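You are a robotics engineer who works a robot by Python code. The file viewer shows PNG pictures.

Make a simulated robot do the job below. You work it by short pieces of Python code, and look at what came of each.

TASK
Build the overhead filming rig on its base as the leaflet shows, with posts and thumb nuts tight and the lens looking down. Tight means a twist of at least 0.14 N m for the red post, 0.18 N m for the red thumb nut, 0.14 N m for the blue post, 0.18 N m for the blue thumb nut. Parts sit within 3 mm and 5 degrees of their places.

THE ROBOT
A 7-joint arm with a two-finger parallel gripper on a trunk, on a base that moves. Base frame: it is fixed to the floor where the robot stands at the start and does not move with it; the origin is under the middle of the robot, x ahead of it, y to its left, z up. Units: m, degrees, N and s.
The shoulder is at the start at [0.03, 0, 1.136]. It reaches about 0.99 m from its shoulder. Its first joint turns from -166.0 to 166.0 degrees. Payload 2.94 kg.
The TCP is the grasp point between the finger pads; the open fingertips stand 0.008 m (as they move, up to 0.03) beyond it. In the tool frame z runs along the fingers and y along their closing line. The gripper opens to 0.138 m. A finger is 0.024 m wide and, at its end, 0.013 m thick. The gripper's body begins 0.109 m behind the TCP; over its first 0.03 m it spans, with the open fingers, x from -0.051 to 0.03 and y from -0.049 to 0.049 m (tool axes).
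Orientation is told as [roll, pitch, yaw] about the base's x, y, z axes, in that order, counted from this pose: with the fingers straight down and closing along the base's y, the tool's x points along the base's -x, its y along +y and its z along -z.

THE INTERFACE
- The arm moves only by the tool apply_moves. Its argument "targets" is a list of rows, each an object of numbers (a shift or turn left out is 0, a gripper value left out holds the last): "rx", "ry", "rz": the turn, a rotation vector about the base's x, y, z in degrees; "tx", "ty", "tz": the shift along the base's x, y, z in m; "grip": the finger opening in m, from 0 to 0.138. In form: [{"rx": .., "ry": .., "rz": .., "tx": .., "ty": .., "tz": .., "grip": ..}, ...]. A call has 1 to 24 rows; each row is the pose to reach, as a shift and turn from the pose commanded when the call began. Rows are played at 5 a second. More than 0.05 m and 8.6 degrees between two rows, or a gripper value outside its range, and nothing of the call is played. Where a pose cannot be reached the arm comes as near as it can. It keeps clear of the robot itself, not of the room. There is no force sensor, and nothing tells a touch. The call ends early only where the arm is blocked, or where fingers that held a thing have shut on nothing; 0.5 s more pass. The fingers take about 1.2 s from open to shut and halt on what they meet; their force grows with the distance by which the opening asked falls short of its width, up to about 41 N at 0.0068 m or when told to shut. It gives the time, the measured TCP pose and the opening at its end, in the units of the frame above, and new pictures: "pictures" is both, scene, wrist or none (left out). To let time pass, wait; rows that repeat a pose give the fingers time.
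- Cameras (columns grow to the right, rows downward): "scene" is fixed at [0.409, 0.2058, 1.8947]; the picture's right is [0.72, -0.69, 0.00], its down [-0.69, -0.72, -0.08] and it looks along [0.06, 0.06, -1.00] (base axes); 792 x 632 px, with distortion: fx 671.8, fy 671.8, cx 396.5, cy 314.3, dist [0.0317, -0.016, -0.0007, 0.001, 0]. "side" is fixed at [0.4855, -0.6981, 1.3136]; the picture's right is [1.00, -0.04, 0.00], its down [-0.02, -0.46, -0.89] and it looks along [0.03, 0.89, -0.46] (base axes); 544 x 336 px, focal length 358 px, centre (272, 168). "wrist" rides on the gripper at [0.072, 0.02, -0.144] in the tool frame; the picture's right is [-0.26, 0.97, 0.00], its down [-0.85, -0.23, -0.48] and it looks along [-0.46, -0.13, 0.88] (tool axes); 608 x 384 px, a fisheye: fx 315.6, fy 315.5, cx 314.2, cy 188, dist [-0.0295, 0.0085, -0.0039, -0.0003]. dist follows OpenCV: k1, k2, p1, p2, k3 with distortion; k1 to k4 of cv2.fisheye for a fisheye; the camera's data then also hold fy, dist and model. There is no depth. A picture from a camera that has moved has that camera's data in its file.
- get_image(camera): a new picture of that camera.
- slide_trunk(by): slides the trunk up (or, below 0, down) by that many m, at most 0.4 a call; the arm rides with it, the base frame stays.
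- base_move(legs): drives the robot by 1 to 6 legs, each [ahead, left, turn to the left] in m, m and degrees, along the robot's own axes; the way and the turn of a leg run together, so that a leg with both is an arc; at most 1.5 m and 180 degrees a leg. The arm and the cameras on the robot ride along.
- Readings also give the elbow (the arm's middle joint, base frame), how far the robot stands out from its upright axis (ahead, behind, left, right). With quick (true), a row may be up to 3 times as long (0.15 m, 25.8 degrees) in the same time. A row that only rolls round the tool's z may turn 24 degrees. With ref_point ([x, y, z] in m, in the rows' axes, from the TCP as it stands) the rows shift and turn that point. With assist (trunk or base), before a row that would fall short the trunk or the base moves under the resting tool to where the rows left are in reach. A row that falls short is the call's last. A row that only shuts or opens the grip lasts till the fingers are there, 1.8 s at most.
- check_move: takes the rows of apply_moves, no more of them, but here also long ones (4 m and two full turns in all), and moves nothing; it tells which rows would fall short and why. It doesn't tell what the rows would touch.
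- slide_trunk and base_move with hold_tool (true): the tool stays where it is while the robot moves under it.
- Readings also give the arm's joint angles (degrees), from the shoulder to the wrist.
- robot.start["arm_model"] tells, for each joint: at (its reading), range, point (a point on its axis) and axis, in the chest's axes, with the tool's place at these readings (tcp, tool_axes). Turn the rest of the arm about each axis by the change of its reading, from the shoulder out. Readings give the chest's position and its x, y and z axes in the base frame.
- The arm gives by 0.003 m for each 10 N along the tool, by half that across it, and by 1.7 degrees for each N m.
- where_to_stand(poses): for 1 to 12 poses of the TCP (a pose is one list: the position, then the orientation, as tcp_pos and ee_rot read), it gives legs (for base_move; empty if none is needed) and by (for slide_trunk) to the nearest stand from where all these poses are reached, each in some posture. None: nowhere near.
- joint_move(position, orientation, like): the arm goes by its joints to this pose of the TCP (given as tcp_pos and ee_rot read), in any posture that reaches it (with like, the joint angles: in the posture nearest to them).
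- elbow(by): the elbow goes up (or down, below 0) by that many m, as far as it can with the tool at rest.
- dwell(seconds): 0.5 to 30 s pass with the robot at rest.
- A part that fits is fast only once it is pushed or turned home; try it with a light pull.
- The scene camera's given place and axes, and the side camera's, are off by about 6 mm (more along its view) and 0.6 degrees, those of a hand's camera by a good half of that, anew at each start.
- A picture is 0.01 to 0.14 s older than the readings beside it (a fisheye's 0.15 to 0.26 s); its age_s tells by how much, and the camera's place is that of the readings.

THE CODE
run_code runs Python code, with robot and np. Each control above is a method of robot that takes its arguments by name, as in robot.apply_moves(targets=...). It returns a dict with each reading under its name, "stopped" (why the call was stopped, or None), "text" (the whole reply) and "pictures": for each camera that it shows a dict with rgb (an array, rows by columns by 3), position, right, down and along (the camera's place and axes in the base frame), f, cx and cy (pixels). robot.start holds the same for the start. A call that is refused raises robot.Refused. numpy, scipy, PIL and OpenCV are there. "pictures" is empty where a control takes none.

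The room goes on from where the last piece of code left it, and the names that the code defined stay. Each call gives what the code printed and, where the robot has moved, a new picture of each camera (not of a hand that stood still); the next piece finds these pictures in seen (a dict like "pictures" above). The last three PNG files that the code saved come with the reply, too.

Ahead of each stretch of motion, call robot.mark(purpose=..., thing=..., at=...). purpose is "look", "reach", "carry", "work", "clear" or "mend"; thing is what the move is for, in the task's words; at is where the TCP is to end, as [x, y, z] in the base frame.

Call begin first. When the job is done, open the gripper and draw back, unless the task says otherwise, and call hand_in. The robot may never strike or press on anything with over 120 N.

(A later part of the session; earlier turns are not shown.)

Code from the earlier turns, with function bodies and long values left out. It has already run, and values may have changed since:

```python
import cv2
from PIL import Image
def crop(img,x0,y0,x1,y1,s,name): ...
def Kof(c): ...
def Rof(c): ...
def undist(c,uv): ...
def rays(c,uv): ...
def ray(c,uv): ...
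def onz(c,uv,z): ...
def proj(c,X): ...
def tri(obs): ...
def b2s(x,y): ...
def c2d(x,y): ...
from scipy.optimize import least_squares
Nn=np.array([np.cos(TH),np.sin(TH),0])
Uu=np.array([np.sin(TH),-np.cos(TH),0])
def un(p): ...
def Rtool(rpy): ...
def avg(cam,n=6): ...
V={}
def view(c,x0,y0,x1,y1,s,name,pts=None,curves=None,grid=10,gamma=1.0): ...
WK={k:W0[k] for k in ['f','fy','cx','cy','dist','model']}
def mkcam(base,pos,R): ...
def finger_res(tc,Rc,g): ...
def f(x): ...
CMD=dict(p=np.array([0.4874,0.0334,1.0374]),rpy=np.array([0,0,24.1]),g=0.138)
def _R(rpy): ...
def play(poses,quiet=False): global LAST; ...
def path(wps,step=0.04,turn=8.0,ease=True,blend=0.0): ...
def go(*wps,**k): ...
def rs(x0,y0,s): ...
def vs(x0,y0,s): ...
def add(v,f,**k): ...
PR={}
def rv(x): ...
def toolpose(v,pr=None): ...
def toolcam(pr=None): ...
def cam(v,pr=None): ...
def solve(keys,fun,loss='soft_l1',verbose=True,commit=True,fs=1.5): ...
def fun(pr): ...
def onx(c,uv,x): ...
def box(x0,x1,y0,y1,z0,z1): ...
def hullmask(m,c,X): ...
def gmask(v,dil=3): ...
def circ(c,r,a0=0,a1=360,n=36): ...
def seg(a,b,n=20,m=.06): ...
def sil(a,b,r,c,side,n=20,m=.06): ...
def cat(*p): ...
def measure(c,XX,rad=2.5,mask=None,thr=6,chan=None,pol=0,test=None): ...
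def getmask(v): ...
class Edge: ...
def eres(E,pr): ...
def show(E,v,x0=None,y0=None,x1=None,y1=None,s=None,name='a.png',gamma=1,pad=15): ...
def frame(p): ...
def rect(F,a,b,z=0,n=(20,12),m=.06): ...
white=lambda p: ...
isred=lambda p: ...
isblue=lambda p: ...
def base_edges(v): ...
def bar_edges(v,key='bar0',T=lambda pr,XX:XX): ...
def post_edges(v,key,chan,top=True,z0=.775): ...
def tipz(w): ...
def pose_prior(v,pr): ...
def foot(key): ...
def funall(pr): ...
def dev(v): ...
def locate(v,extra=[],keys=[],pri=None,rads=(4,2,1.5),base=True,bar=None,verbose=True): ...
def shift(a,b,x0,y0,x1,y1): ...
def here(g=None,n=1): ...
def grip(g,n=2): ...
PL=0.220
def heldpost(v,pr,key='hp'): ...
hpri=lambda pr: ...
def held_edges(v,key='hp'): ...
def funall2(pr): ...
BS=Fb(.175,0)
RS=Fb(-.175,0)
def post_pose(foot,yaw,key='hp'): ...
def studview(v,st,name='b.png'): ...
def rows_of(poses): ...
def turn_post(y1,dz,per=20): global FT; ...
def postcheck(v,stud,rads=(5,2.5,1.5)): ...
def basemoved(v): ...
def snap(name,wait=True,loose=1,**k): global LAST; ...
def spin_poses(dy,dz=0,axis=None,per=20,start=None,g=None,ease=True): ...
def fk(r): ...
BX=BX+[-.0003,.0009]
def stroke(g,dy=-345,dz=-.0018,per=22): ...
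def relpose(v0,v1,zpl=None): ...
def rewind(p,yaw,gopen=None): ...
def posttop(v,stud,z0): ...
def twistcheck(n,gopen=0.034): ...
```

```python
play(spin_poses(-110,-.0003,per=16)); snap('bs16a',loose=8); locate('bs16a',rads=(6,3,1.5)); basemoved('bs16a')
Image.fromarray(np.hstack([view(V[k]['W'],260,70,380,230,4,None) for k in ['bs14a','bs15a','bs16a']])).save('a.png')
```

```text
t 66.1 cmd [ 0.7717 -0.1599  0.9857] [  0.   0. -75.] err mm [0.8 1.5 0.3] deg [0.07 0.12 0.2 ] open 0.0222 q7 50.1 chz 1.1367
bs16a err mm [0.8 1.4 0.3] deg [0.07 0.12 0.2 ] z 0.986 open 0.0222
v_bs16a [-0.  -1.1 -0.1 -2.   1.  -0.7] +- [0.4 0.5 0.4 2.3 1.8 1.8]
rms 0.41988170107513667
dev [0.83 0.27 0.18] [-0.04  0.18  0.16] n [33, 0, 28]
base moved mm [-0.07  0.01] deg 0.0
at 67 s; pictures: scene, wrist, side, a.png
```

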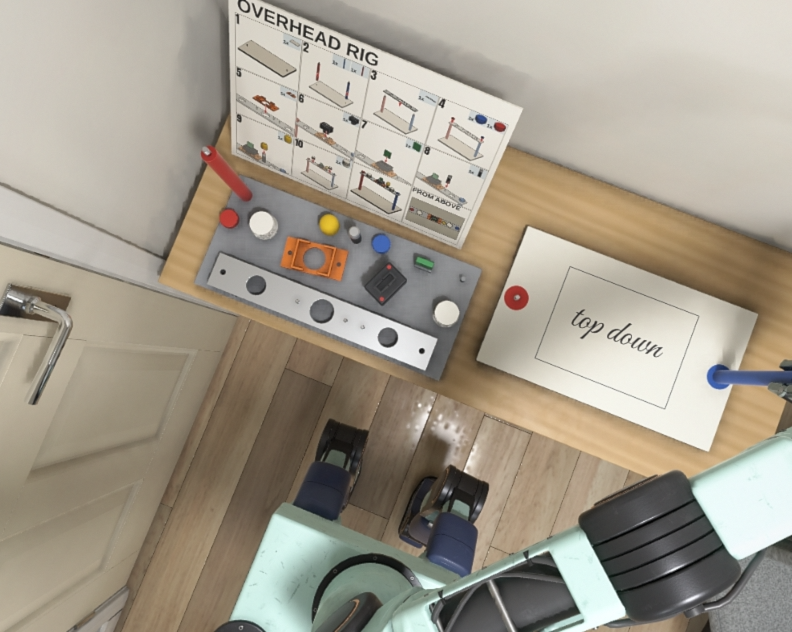

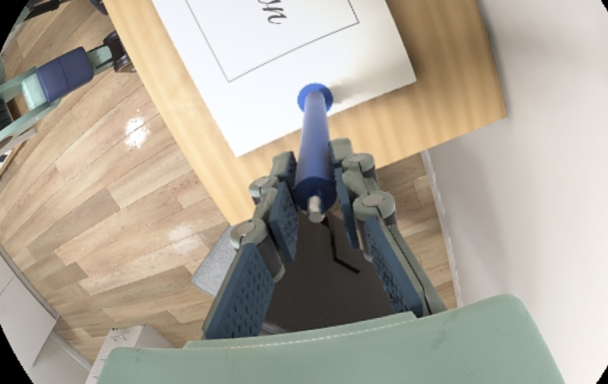

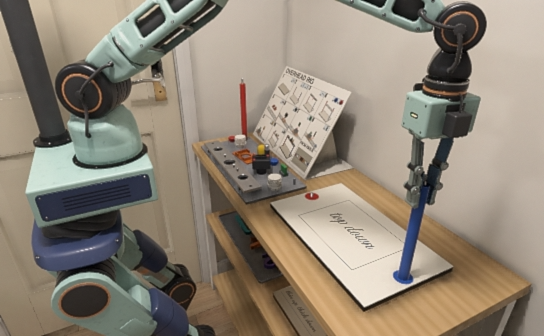

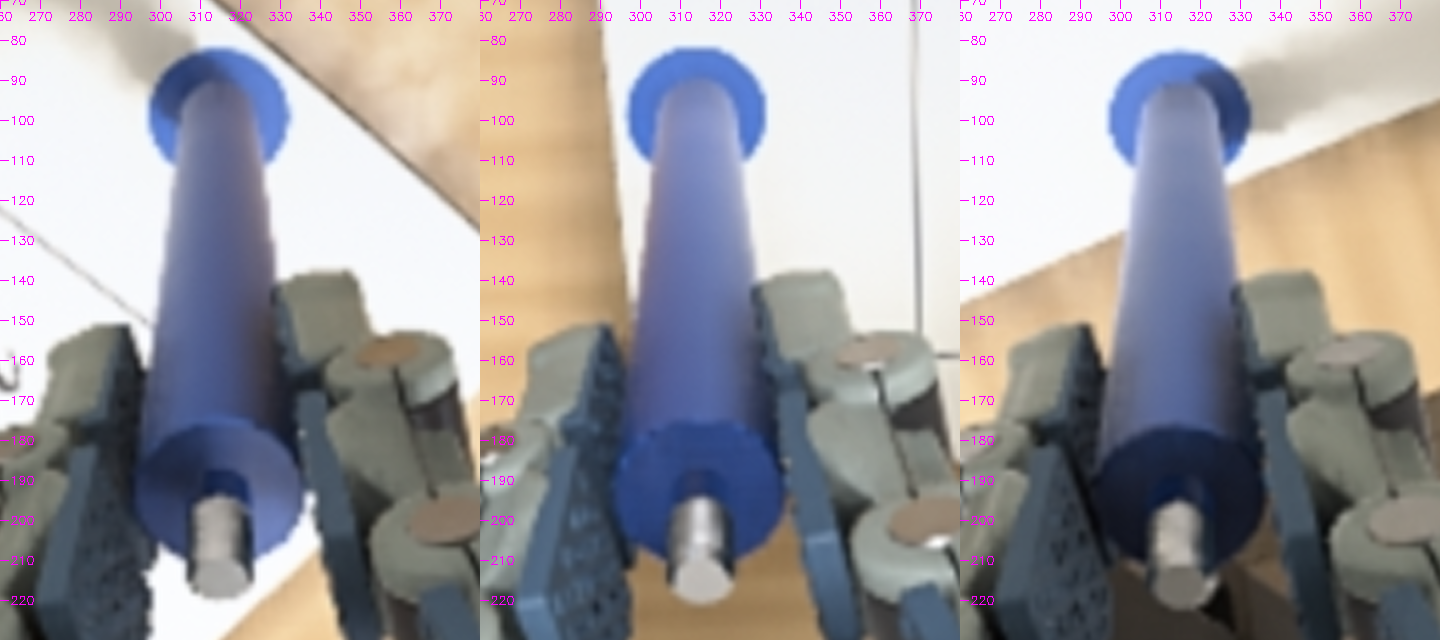

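```python
print(shift(V['bs5']['D']['rgb'],V['bs15a']['D']['rgb'],419,172,428,186))
print(proj(cam('D'),[BS+[0,0,.22],BS+[0,0,.23]]))
for v in ['bs5','bs6','bs7','bs9','bs10','bs12','bs13','bs14a','bs14b','bs15a','bs16a']: posttop(v,BS,.999 if len(v)==3 else .997)
ks=['bs5','bs15a','bs6','bs16a']
Image.fromarray(np.hstack([view(V[k]['D'],408,165,438,200,12,None,gamma=.6,pts=proj(cam('D'),[BS+[0,0,.22],BS+[0,0,.237]])) for k in ks])).save('a.png')
```

```text
(array([-0.4 ,  2.55]), 0.885)
[[422.8919 183.5657]
 [423.9737 178.6216]]
bs5 post top - 0.220 above base (mm): 6.4 rel tool [-1.1 -1.7  8.2]
bs6 post top - 0.220 above base (mm): 6.0 rel tool [-0.8  1.7  7.9]
bs7 post top - 0.220 above base (mm): 4.7 rel tool [1.4 0.6 7.3]
bs9 post top - 0.220 above base (mm): 6.0 rel tool [0.1 1.  8.7]
bs10 post top - 0.220 above base (mm): 5.1 rel tool [-0.2  0.1  9.2]
bs12 post top - 0.220 above base (mm): 3.7 rel tool [ 0.7 -0.1  8.1]
bs13 post top - 0.220 above base (mm): 3.5 rel tool [0.  0.5 9.2]
bs14a post top - 0.220 above base (mm): 2.0 rel tool [0.1 0.  9.6]
bs14b post top - 0.220 above base (mm): 1.7 rel tool [ 0.  -0.1  9.3]
bs15a post top - 0.220 above base (mm): 0.7 rel tool [0.2 0.  8.8]
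bs16a post top - 0.220 above base (mm): 1.2 rel tool [ 0.1 -0.6  9.7]
at 67 s; pictures: a.png
```

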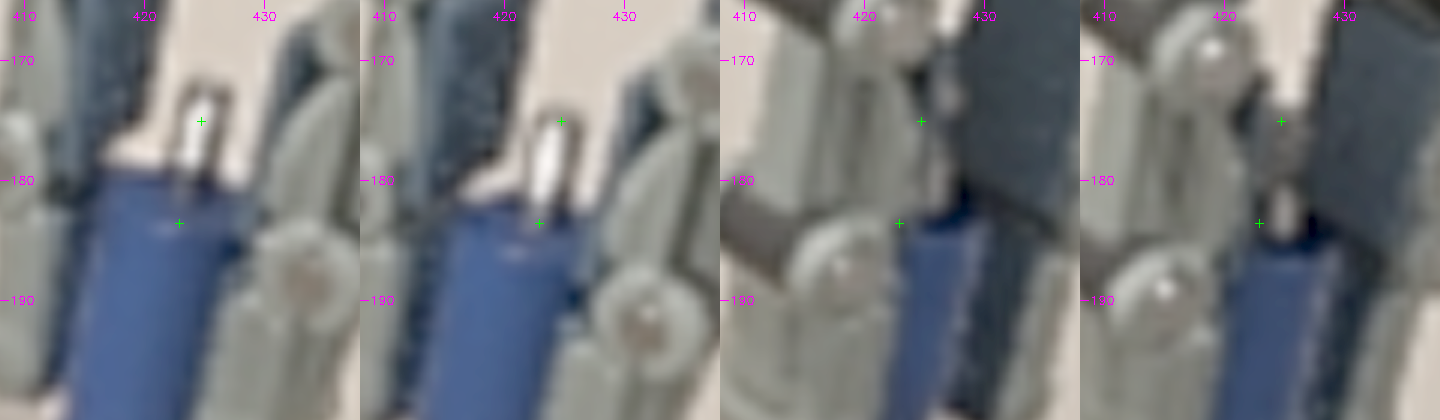

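```python
play(here(0.0,3)+spin_poses(-25,0,per=6)); snap('bs17s',wait=False,loose=20); snap('bs17a',loose=20); locate('bs17a',rads=(6,3,1.5)); basemoved('bs17a'); relpose('bs17s','bs17a')
```

```text
t 68.9 cmd [ 0.7717 -0.1599  0.9857] [   0.    0. -100.] err mm [0.7 1.3 0.1] deg [ 0.2  -0.03  0.3 ] open 0.0222 q7 72.8 chz 1.1367
bs17s err mm [0.7 1.3 0.1] deg [ 0.2  -0.03  0.3 ] z 0.9858 open 0.0222
bs17a err mm [0.7 1.3 0.1] deg [ 0.2  -0.03  0.2 ] z 0.9858 open 0.0222
v_bs17a [-0.1 -1.3  0.   0.4  1.   0.7] +- [0.4 0.5 0.4 2.1 1.7 1.4]
rms 0.4074597558186139
dev [ 0.68 -0.01  0.14] [0.22 0.02 0.24] n [39, 0, 27]
base moved mm [-0.08  0.02] deg 0.0
rel bs17s bs17a mm [ 0.21 -0.49 -1.13] deg [ 0.134  0.211 -2.208] n 57 => twist 1.30 Nm
at 69 s; pictures: scene, wrist, side
```

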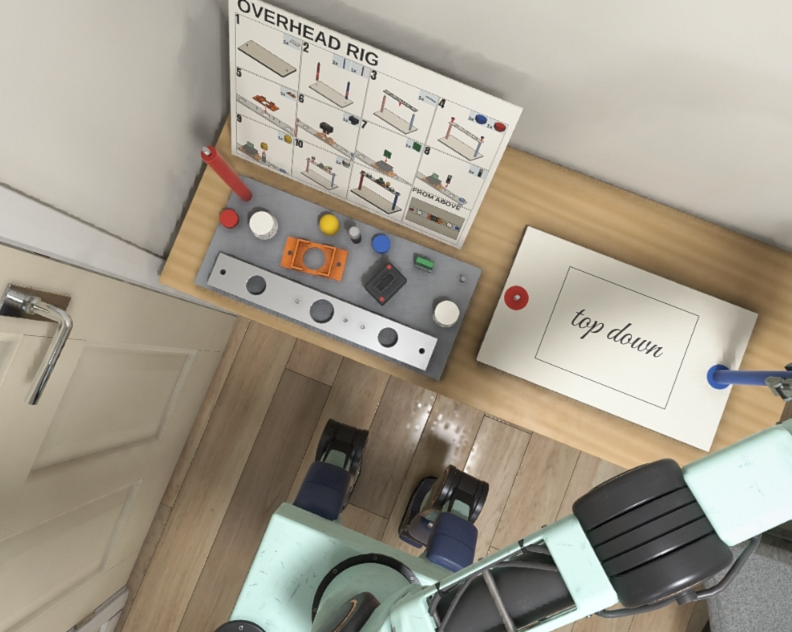

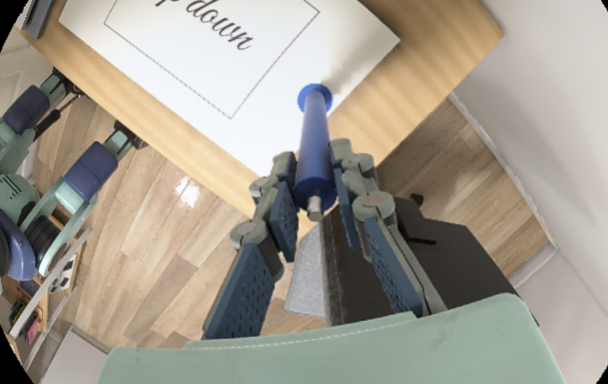

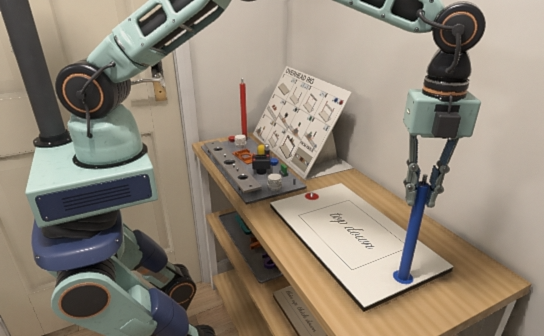

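```python
st=(CMD['p']+[0,0,-.0035],CMD['rpy'].copy(),None)
play([st]+spin_poses(-88,0,start=st,per=14)); snap('bs18a',loose=20); locate('bs18a',rads=(6,3,1.5)); basemoved('bs18a'); posttop('bs17a',BS,.996); posttop('bs18a',BS,.996)
```

```text
t 71.6 cmd [ 0.7717 -0.1599  0.9822] [   0.    0. -188.] err mm [1.4 0.4 1.9] deg [-0.04 -0.3   0.7 ] open 0.0222 q7 153.8 chz 1.1367
bs18a err mm [1.4 0.4 1.9] deg [-0.04 -0.3   0.6 ] z 0.9841 open 0.0222
v_bs18a [-0.3 -0.5  0.2  3.3  0.2  0.7] +- [0.4 0.3 0.4 1.4 1.7 0.7]
rms 0.2982688618817922
dev [ 1.17 -0.14  2.1 ] [ 0.15 -0.29  0.64] n [54, 31, 27]
base moved mm [-0.06 -0.  ] deg 0.0
bs17a post top - 0.220 above base (mm): 3.8 rel tool [ 0.5  0.1 12.3]
bs18a post top - 0.220 above base (mm): 1.3 rel tool [-0.5  0.1 11.4]
at 72 s; pictures: scene, wrist, side
```

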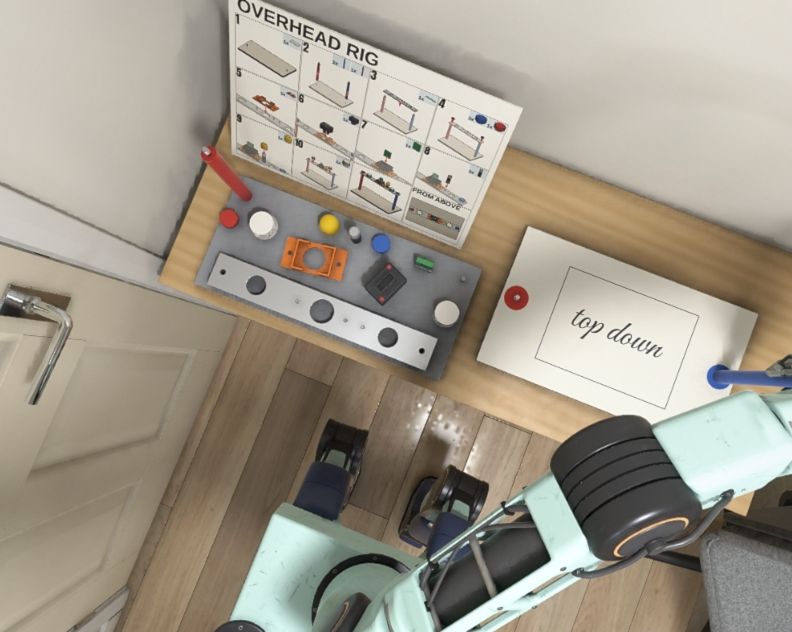

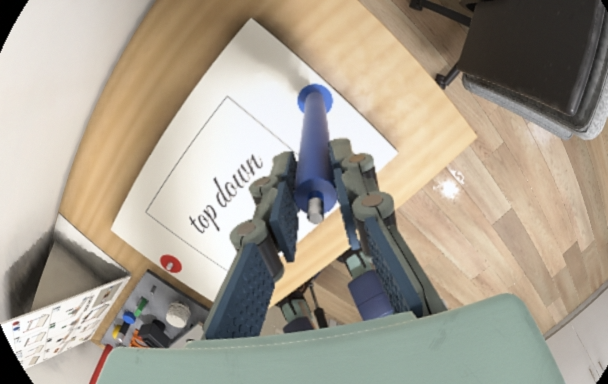

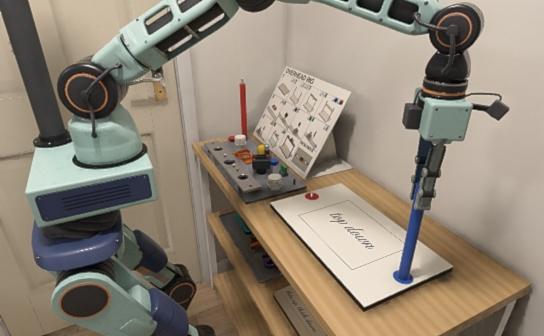

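```python
grip(0.036,1); snap('bs18b'); relpose('bs18a','bs18b'); posttop('bs18b',BS,.996); print(dev('bs18b'))
Image.fromarray(np.hstack([view(V[k]['W'],260,70,380,230,4,None) for k in ['bs14b','bs18a','bs18b']])).save('a.png')
```

```text
t 72.6 cmd [ 0.7717 -0.1599  0.9822] [   0.    0. -188.] err mm [2.3 0.1 0.4] deg [0.31 0.06 0.1 ] open 0.0361 q7 154.3 chz 1.1366
bs18b err mm [ 2.4 -0.1  0.3] deg [0.31 0.06 0.1 ] z 0.9825 open 0.0361
rel bs18a bs18b mm [ 0.3   0.73 -1.35] deg [ 0.214  0.426 -0.489] n 81 => twist 0.29 Nm
bs18b post top - 0.220 above base (mm): 1.8 rel tool [-0.5  0.1 13.6]
(array([1.4159, 0.1125, 0.4516]), array([0.4129, 0.0982, 0.1479]))
at 73 s; pictures: scene, wrist, side, a.png
```

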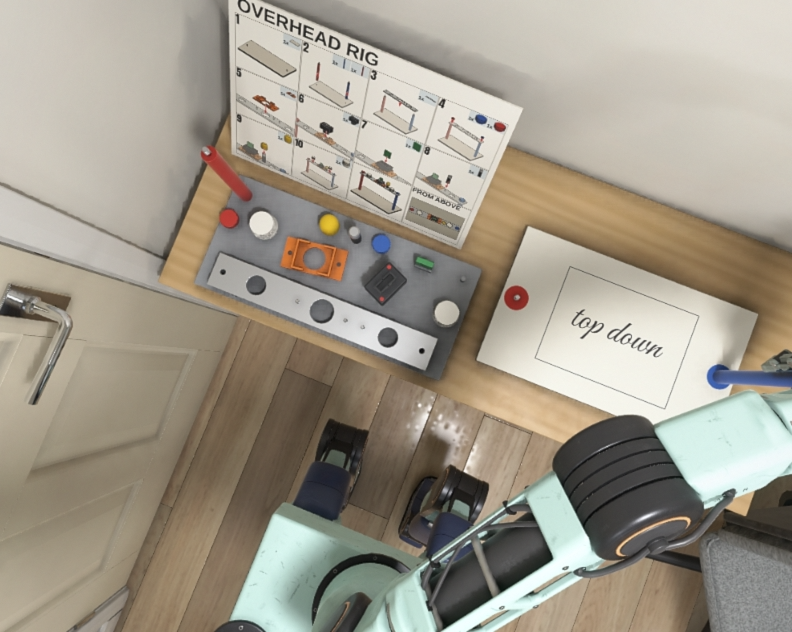

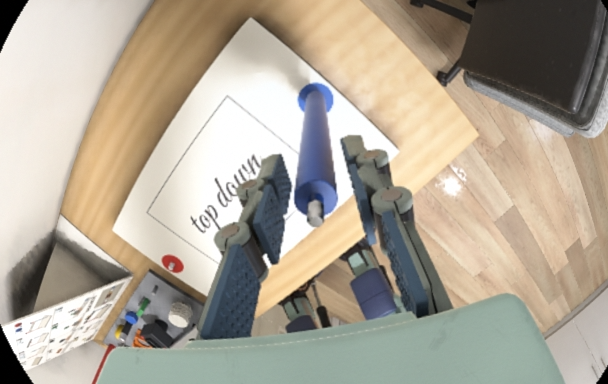

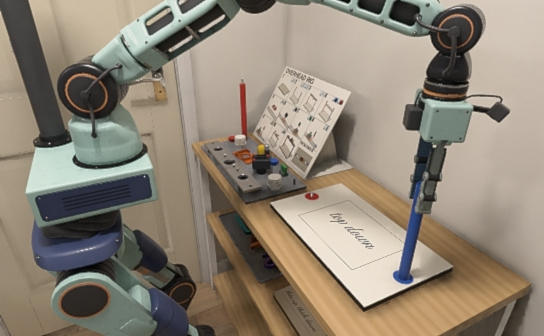

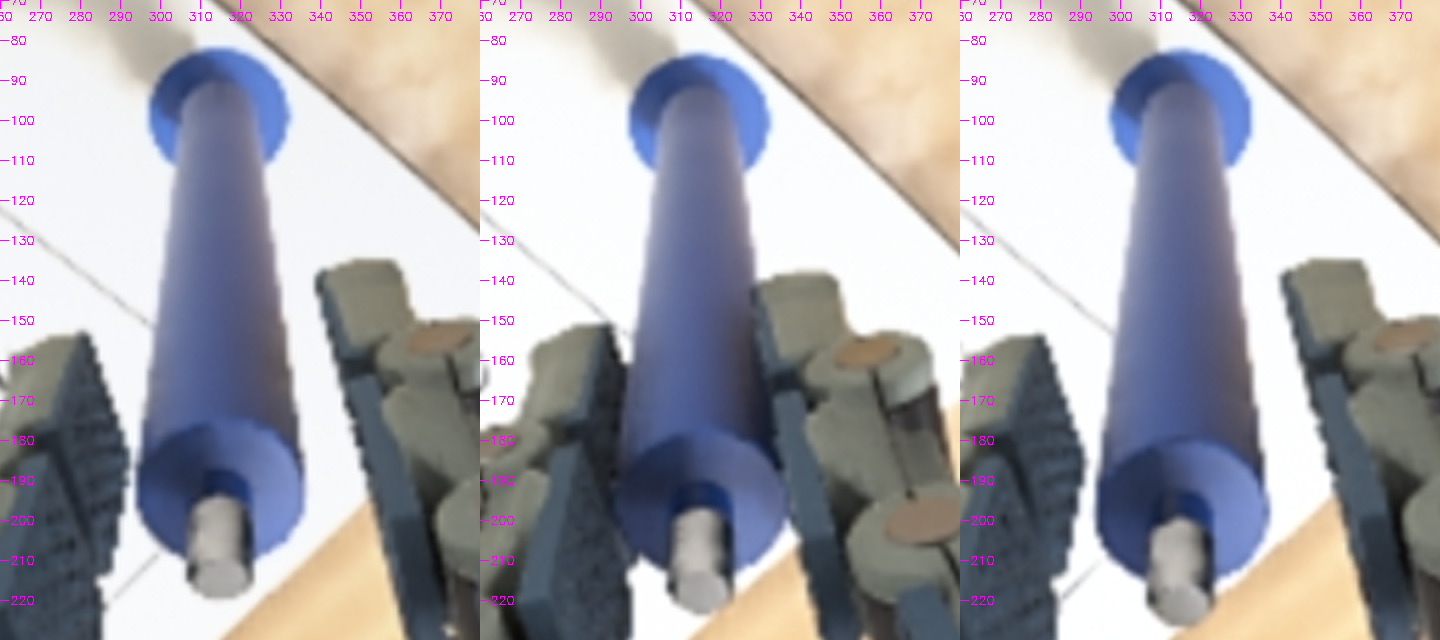

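```python
rewind([BX[0]-.0003,BX[1],0.9860],-150)
grip(0.0,3); snap('bs19',loose=5)
play(spin_poses(-10,0,per=3)); snap('bs20',loose=20)
play(spin_poses(-15,0,per=3)); snap('bs21a',loose=20)
for v in ['bs19','bs20','bs21a']: locate(v,rads=(6,3,1.5))
basemoved('bs21a')
```

```text
t 74.2 cmd [ 0.7714 -0.1599  0.986 ] [   0.    0. -150.] err mm [0.4 0.8 2.2] deg [-0.21 -0.24  0.4 ] open 0.0361 q7 119.1 chz 1.1367
t 75.8 cmd [ 0.7714 -0.1599  0.986 ] [   0.    0. -150.] err mm [0.7 0.4 2. ] deg [-0.3  -0.29  0.4 ] open 0.0221 q7 119.2 chz 1.1367
bs19 err mm [0.6 0.4 2. ] deg [-0.3  -0.29  0.4 ] z 0.988 open 0.0221
t 77.6 cmd [ 0.7714 -0.1599  0.986 ] [   0.    0. -160.] err mm [1.3 1.  0.1] deg [-0.12 -0.26  1.  ] open 0.0221 q7 127.7 chz 1.1367
bs20 err mm [1.3 1.  0.1] deg [-0.12 -0.26  1.  ] z 0.9861 open 0.0221
t 79.6 cmd [ 0.7714 -0.1599  0.986 ] [   0.    0. -175.] err mm [0.8 0.7 0.1] deg [ 0.12 -0.19  0.6 ] open 0.0218 q7 142.1 chz 1.1367
bs21a err mm [0.8 0.7 0.1] deg [ 0.12 -0.19  0.5 ] z 0.9861 open 0.0218
v_bs19 [ 0.1  0.2 -1.2  2.3  0.5 -0.5] +- [0.3 0.4 0.5 1.5 1.7 0.7]
rms 0.39650918565194926
dev [0.76 0.6  0.77] [-0.16 -0.26  0.37] n [63, 31, 27]
v_bs20 [-0.  -0.4  0.2  1.7 -0.2 -0. ] +- [0.4 0.3 0.4 1.4 1.7 0.7]
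rms 0.2827735689702175
dev [1.33 0.52 0.28] [-0.02 -0.27  1.  ] n [61, 31, 27]
v_bs21a [ 0.1 -0.5  0.1  3.2  0.7 -0.1] +- [0.4 0.3 0.4 1.4 1.7 0.7]
rms 0.3087266836758895
dev [0.91 0.13 0.22] [ 0.3  -0.15  0.49] n [53, 31, 27]
base moved mm [-0.07 -0.  ] deg 0.0
at 80 s; pictures: scene, wrist, side
```

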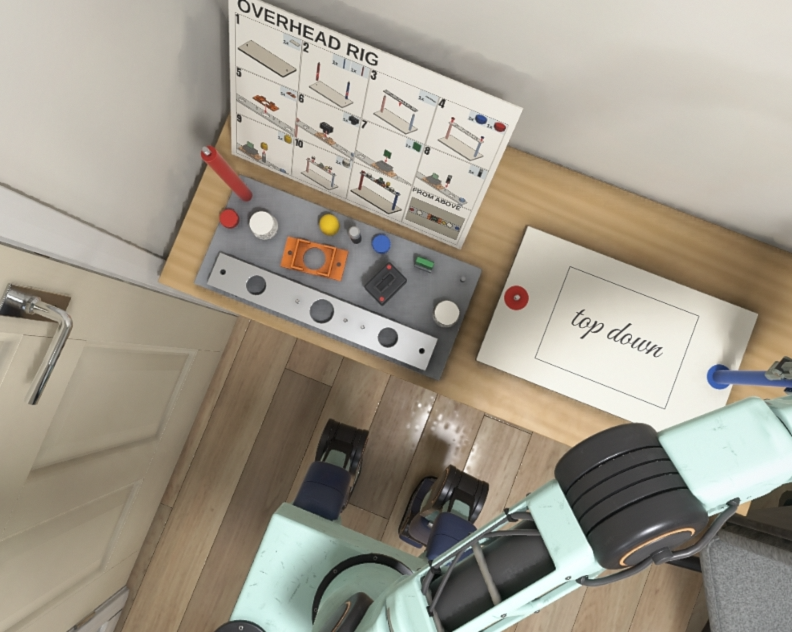

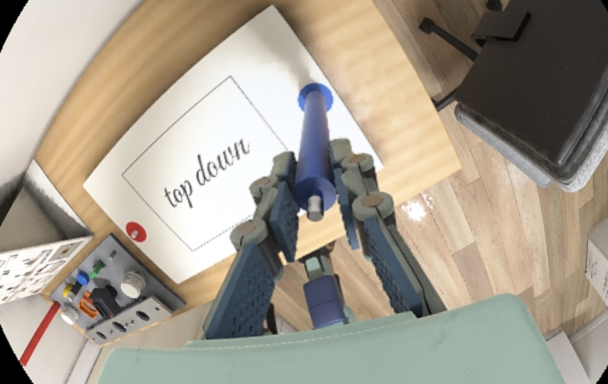

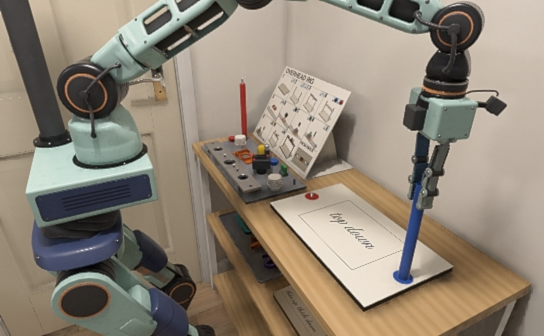

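```python
robot.mark(purpose='clear',thing='blue post',at=[float(BX[0]),float(BX[1]),1.07])
grip(0.045,1); snap('bs21b'); relpose('bs21a','bs21b'); posttop('bs21b',BS,.996)
RP=PR['p_rtip'].copy(); print(RP)
ps=path([([*BX,1.075],-150,None),([0.47,0.49,1.075],60,None),([RP[0],RP[1],1.065],114.5,None)],blend=.02)
print(len(ps)); 
```

```text
t 80.9 cmd [ 0.7714 -0.1599  0.986 ] [   0.    0. -175.] err mm [0.8 1.3 0.3] deg [ 0.23 -0.28 -0.1 ] open 0.0448 q7 142.5 chz 1.1367
bs21b err mm [0.8 1.  0.2] deg [ 0.13 -0.29 -0.1 ] z 0.9862 open 0.0448
rel bs21a bs21b mm [-0.57  0.65 -0.1 ] deg [ 0.024 -0.022 -0.473] n 124 => twist 0.28 Nm
bs21b post top - 0.220 above base (mm): 1.5 rel tool [ 0.5 -0.8  9.7]
[0.4227 0.5959 1.0049]
38
at 81 s; pictures: scene, wrist, side
```

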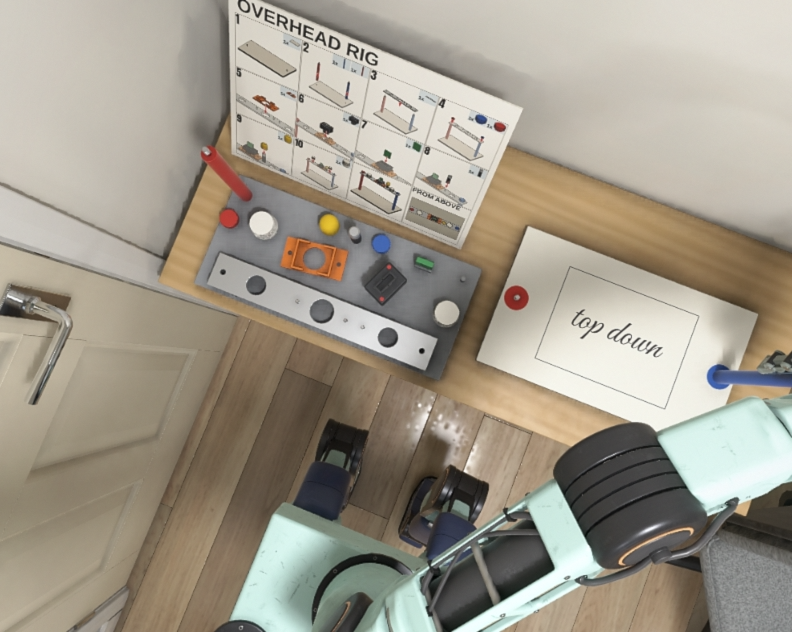

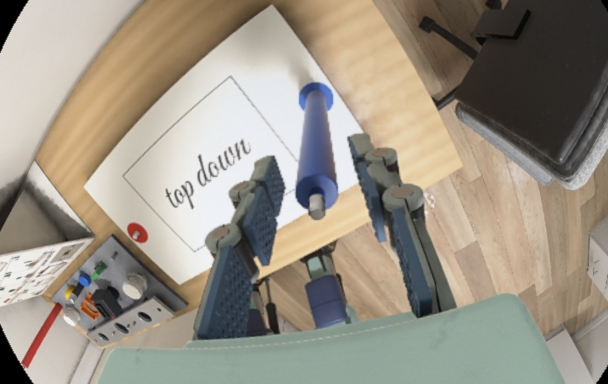

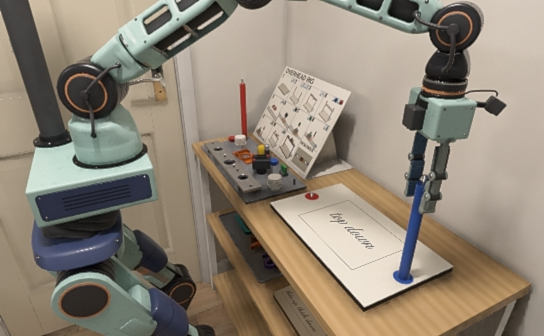

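```python
print('door',un(onz(cam('S'),(237,318),0)),un(onz(cam('S'),(130,585),0)))
robot.mark(purpose='reach',thing='red post',at=[float(RP[0]),float(RP[1]),0.980])
OFF=np.array([.0008,.0004,.0003])
ps=path([([*BX,1.075],-158,None),([RP[0]-OFF[0],RP[1]-OFF[1],1.055],55,None)],blend=.02,step=.045,turn=8.4)
print(len(ps),robot.check_move(targets=rows_of(ps[::2]))['text'])
play(ps); snap('rp0')
PR['rpost']=np.r_[RP[:2],.9869,.0108]; t0=PR['rpost'].copy()
E=locate('rp0',post_edges('rp0','rpost',None),['rpost'],lambda pr:(pr['rpost']-t0)/[.003,.003,.0005,.0002],bar='bar0',base=False)
print('post rel tool',PR['rpost'][:3]-toolpose('rp0')[0]); show(E,'rp0');
```

```text
door [-0.494   0.4147  0.    ] [-0.4812 -0.361   0.    ]
29 every row is in reach
t 86.7 cmd [0.4819 0.4659 1.0584] [ 0.   0.  18.4] err mm [ 0.3 -0.7  1. ] deg [-0.35  0.09  0.05] open 0.0448 q7 38.2 chz 1.1367
t 88.2 cmd [0.4219 0.5955 1.055 ] [ 0.  0. 55.] err mm [2.  0.7 0.7] deg [-0.06 -0.08  0.2 ] open 0.0448 q7 15.3 chz 1.1367
rp0 err mm [1.9 0.7 0.9] deg [-0.2  -0.11  0.  ] z 1.0559 open 0.0448
v_rp0 [-0.5 -0.2 -0.5  0.  -0.6  1. ] +- [0.5 0.4 0.5 1.6 1.7 1.7]
rpost [423.7 596.8 986.9  10.7] +- [0.6 0.5 0.5 0.1]
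rms 0.5649594387488204
dev [1.34 0.52 0.42] [-0.19 -0.14  0.06] n [0, 0, 39, 22]
post rel tool [ 0.0004  0.0007 -0.0685]
at 89 s; pictures: scene, wrist, side, a.png
```

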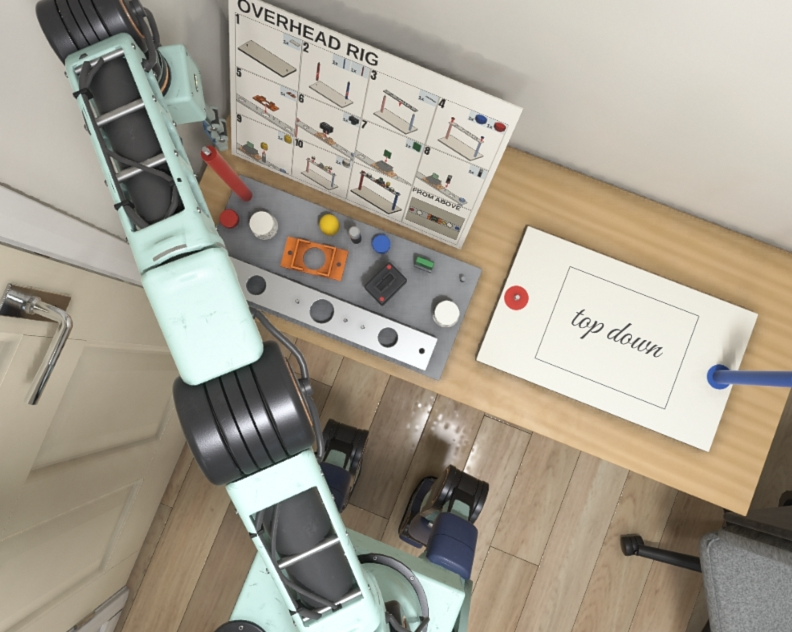

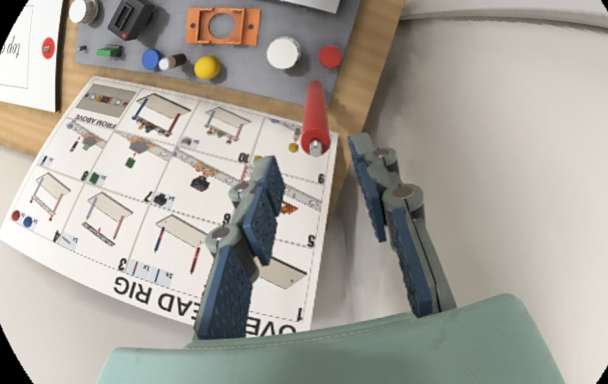

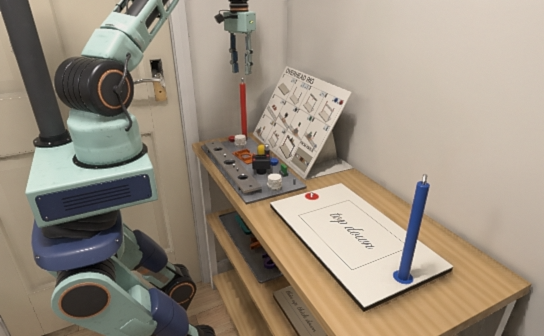

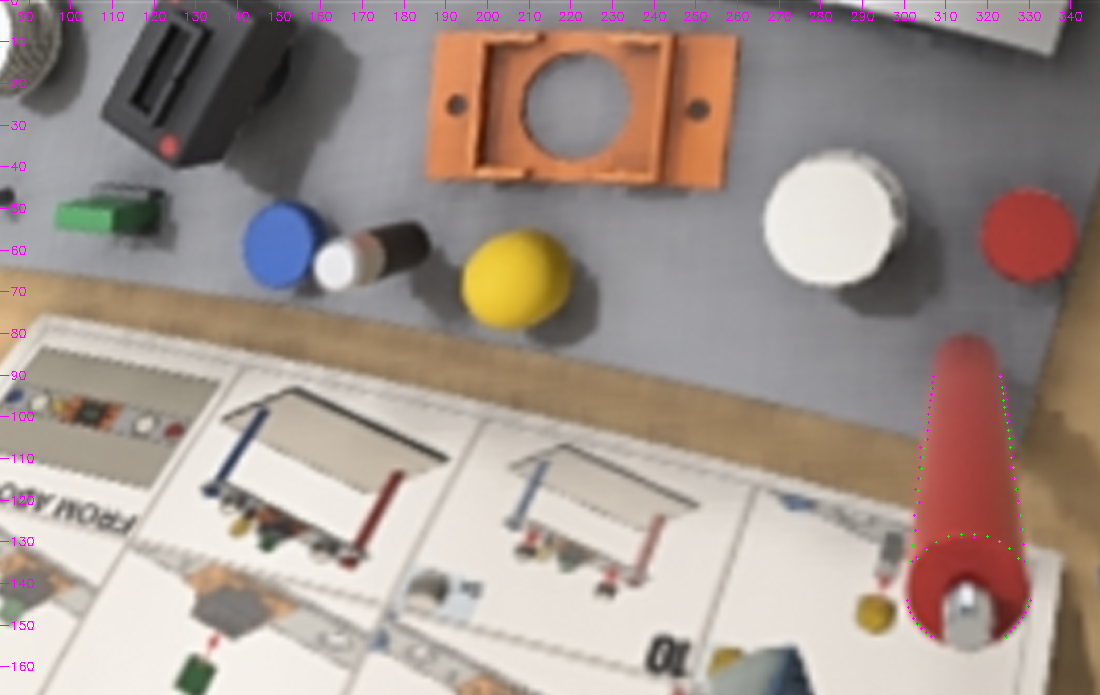

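```python
go((np.r_[CMD['p'][:2]+[.0005,.0007],0.980],55,0.034),step=.03)
grip(0.0,3); snap('rp1')
PR['hp']=np.array([0,0,-.0070,0,0.]); PR['v_rp1']=np.zeros(6); solve(['v_rp1'],lambda pr:pose_prior('rp1',pr),verbose=False)
PR['hp'][2]=toolpose('rp1')[0][2]-.9869
E=held_edges('rp1'); h0=PR['hp'].copy()
for rad in (4,2,1.5):
    for e in E: e.meas(rad)
    solve(['hp'],lambda pr:np.r_[eres(E,pr),(pr['hp']-h0)/[.003,.003,.0003,.003,.003]],verbose=rad<2)
show(E,'rp1',250,60,400,230,s=4)
im=view(V['rp1']['W'],0,40,340,340,4.5,None,grid=0); Image.fromarray(im[::-1,::-1]).save('b.png')
```

```text
t 89.8 cmd [0.4224 0.5962 0.98  ] [ 0.  0. 55.] err mm [-1.1  1.9 -0.2] deg [-0.2  -0.11  0.  ] open 0.0336 q7 16.1 chz 1.1367
t 91.0 cmd [0.4224 0.5962 0.98  ] [ 0.  0. 55.] err mm [-1.3  1.7 -0.1] deg [-0.2  -0.11  0.  ] open 0.0218 q7 16.1 chz 1.1367
rp1 err mm [-1.3  1.7 -0.1] deg [-0.2  -0.11  0.  ] z 0.9799 open 0.0218
hp [-0.9  0.3 -7.1  0.7 -0. ] +- [0.2 0.2 0.3 0.2 0.2]
rms 0.7783379153223269
at 92 s; pictures: scene, wrist, side, a.png, b.png
```

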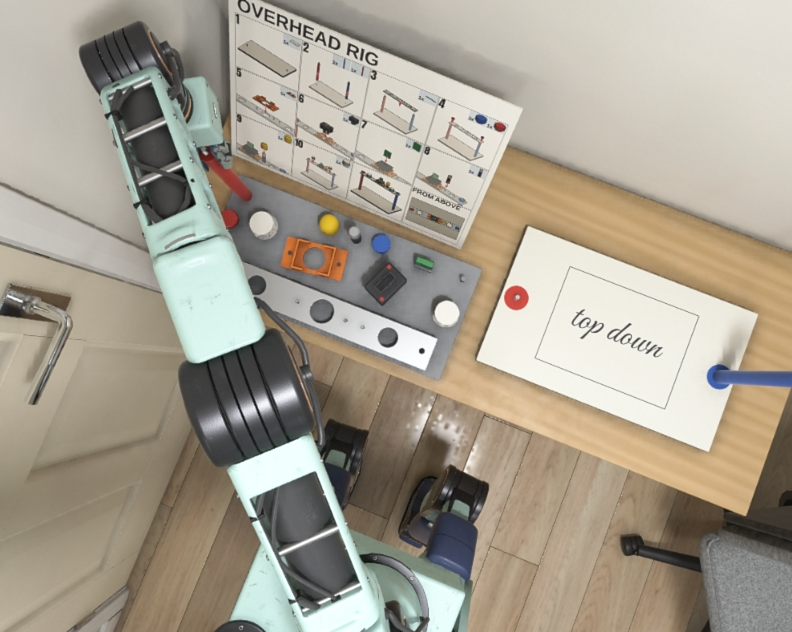

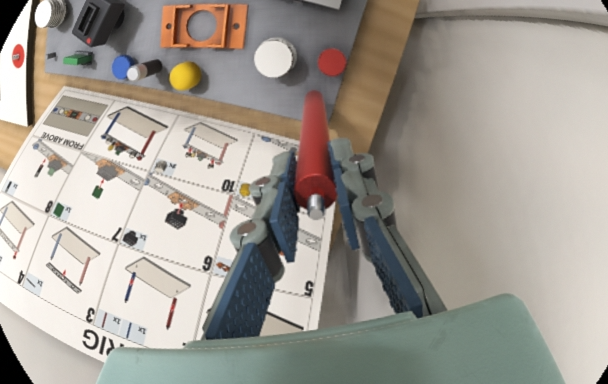

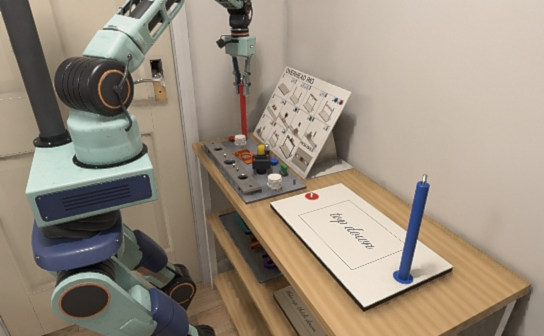

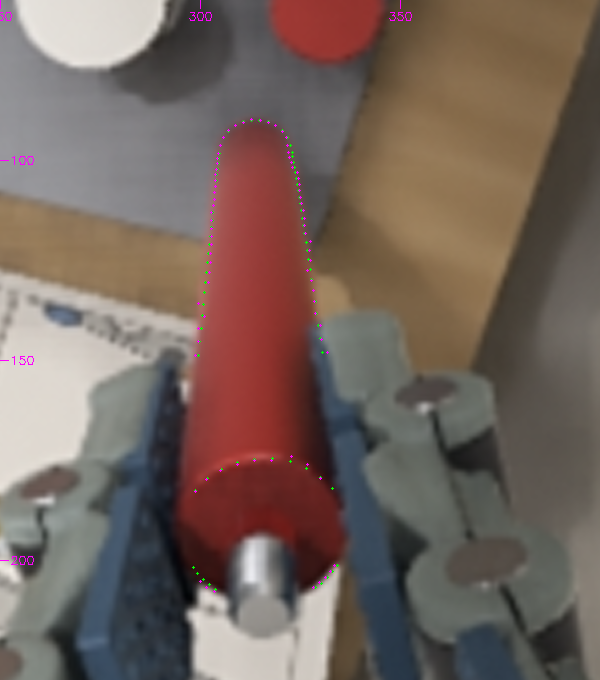

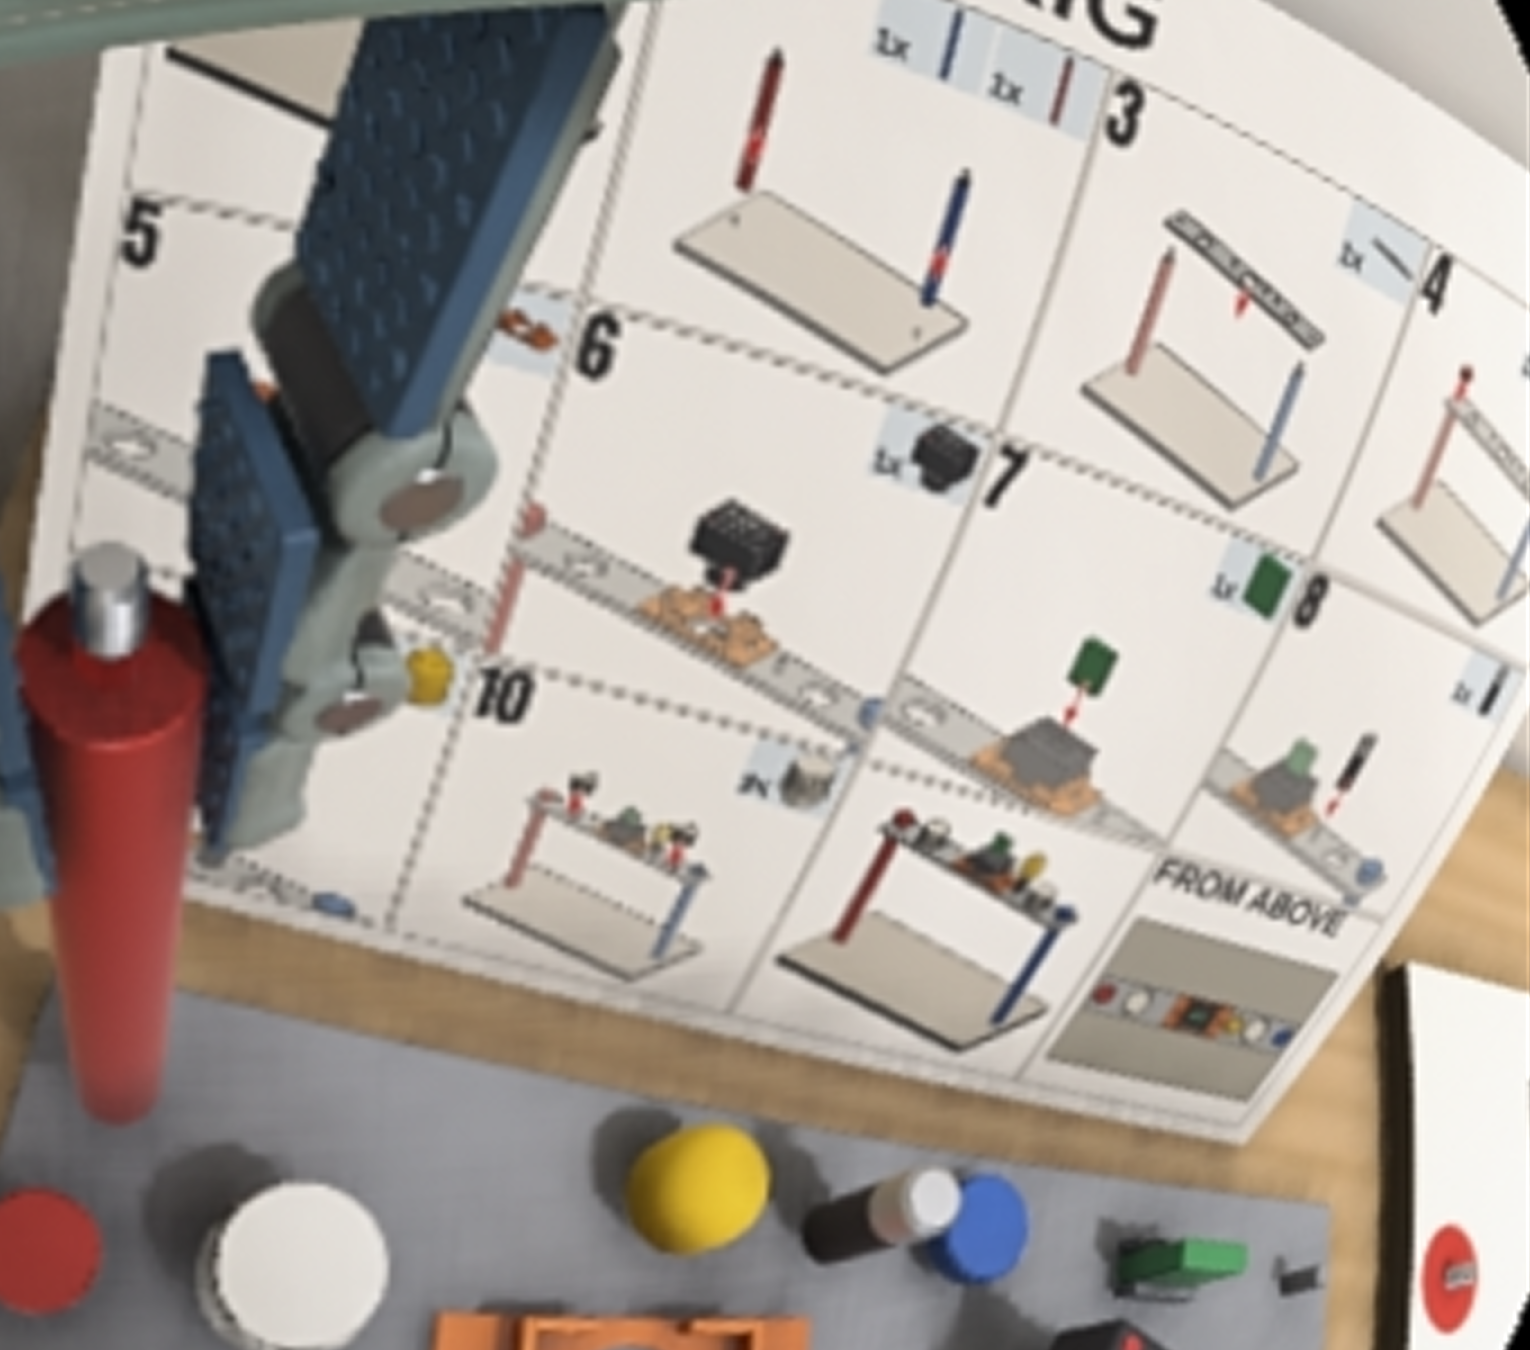

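```python
robot.mark(purpose='carry',thing='red post',at=[float(RS[0]),float(RS[1]),0.994])
p0=CMD['p'].copy()
FT=RS+[0,0,.018]-OFF
p,rpy=post_pose(FT,186); 
ps=path([(p0+[0,0,.02],55,None)],step=.012,ease=False)
sv=dict(CMD); CMD['p']=p0+[0,0,.02]
ps+=path([([p0[0],p0[1],1.085],66,None),([p[0],p[1],1.075],172,None),(p,rpy,None)],blend=.035,step=.04); CMD.update(sv)
print(len(ps),robot.check_move(targets=rows_of(ps[-24:]))['text'])
play(ps); snap('rs0'); E,a,b=postcheck('rs0',RS); show(E,'rs0',270,50,370,130,s=7); studview('rs0',RS)
```

```text
20 every row is in reach
t 96.0 cmd [0.627  0.1585 1.005 ] [  0.1  -0.4 186. ] err mm [-1.6  2.   1.6] deg [0.38 0.02 0.2 ] open 0.0218 q7 -156.2 chz 1.1367
rs0 err mm [-1.4  2.1  1.8] deg [0.28 0.01 0.1 ] z 1.0068 open 0.0218
hp [-1.  -0.3 -7.2  0.9 -0. ] +- [0.1 0.1 0.1 0.2 0.2]
rms 0.6401156048981091
dev [-0.97  1.79  0.53] [0.33 0.11 0.11] n [37, 29, 0, 47, 18, 12, 50]
top-stud [ -1.9   1.9 238.3] foot-stud [-2.   2.6 18.3]
at 96 s; pictures: scene, wrist, side, a.png, b.png
```

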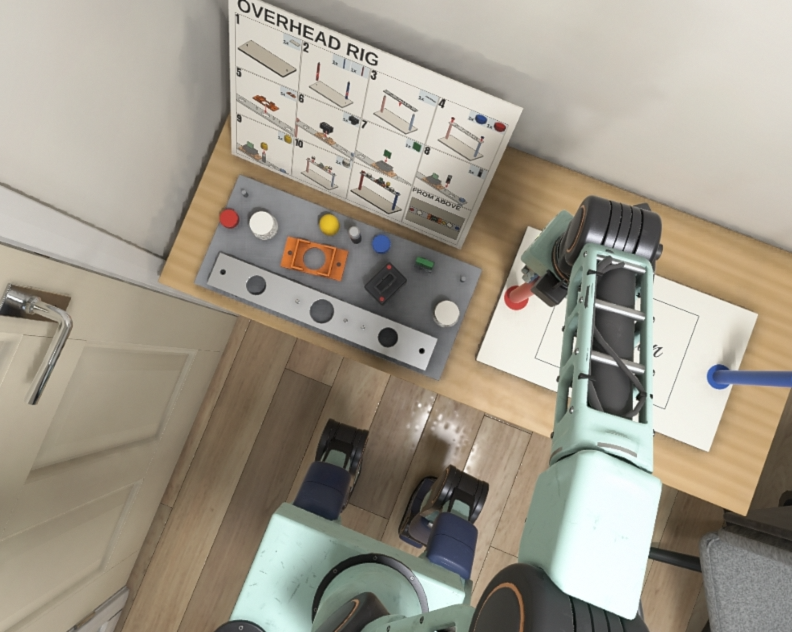

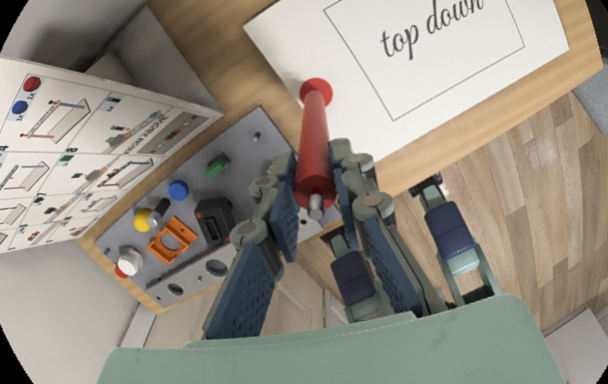

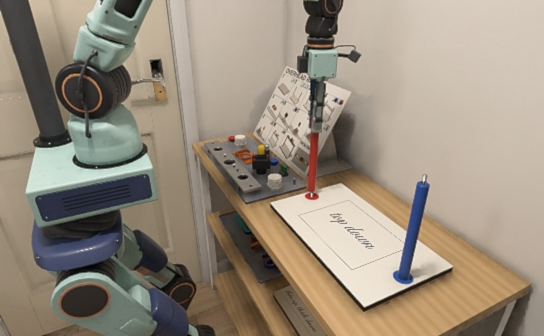

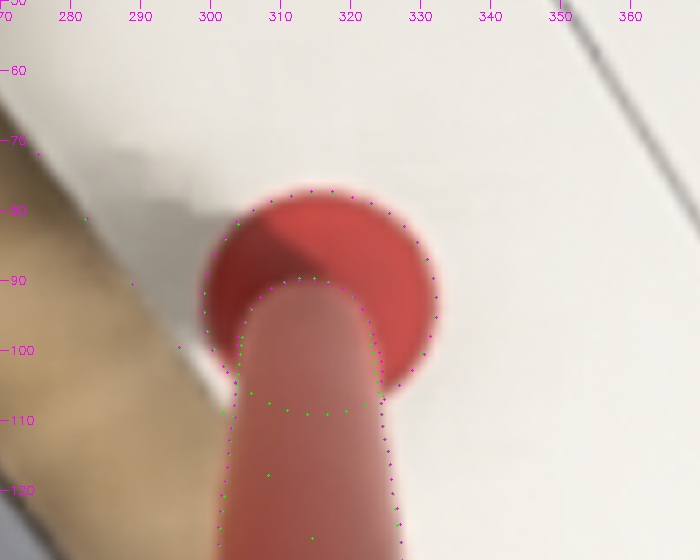

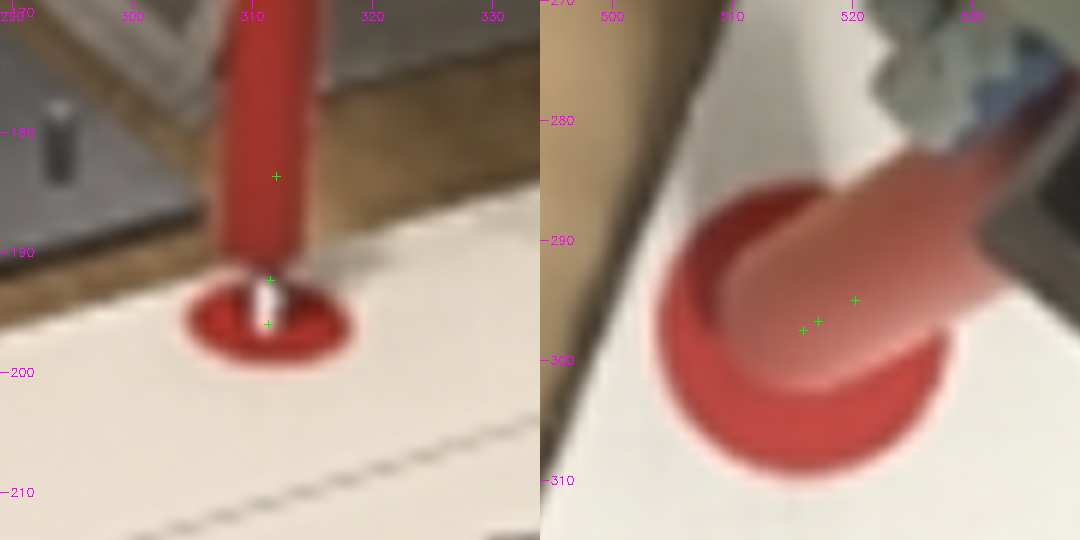

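```python
def nudge(d,dy=0,n=2,g=None):
    d=np.array(d,float); ts=[1.] if n==1 else np.sin(np.arange(1,n+1)/n*np.pi/2)
    return play([(CMD['p']+d*t,CMD['rpy']+(np.array([0,0,dy]) if np.isscalar(dy) else np.array(dy))*t,g) for t in ts])
nudge([.002,-.0026,-.0038]); snap('rs1'); E,a,b=postcheck('rs1',RS)
```

```text
t 97.3 cmd [0.629  0.1559 1.0012] [  0.1  -0.4 186. ] err mm [-0.9  2.2  2. ] deg [ 0.18 -0.   -0.  ] open 0.0218 q7 -156.4 chz 1.1367
rs1 err mm [-0.9  2.3  2.1] deg [ 0.18 -0.   -0.  ] z 1.0033 open 0.0218
hp [-1.  -0.3 -7.2  0.9  0. ] +- [0.2 0.1 0.1 0.2 0.2]
rms 0.6338464045440657
dev [-0.61  1.35  0.63] [0.23 0.1  0.09] n [38, 28, 0, 46, 18, 12, 48]
top-stud [  0.5  -1.1 234.6] foot-stud [ 0.5 -0.8 14.6]
at 98 s; pictures: scene, wrist, side
```

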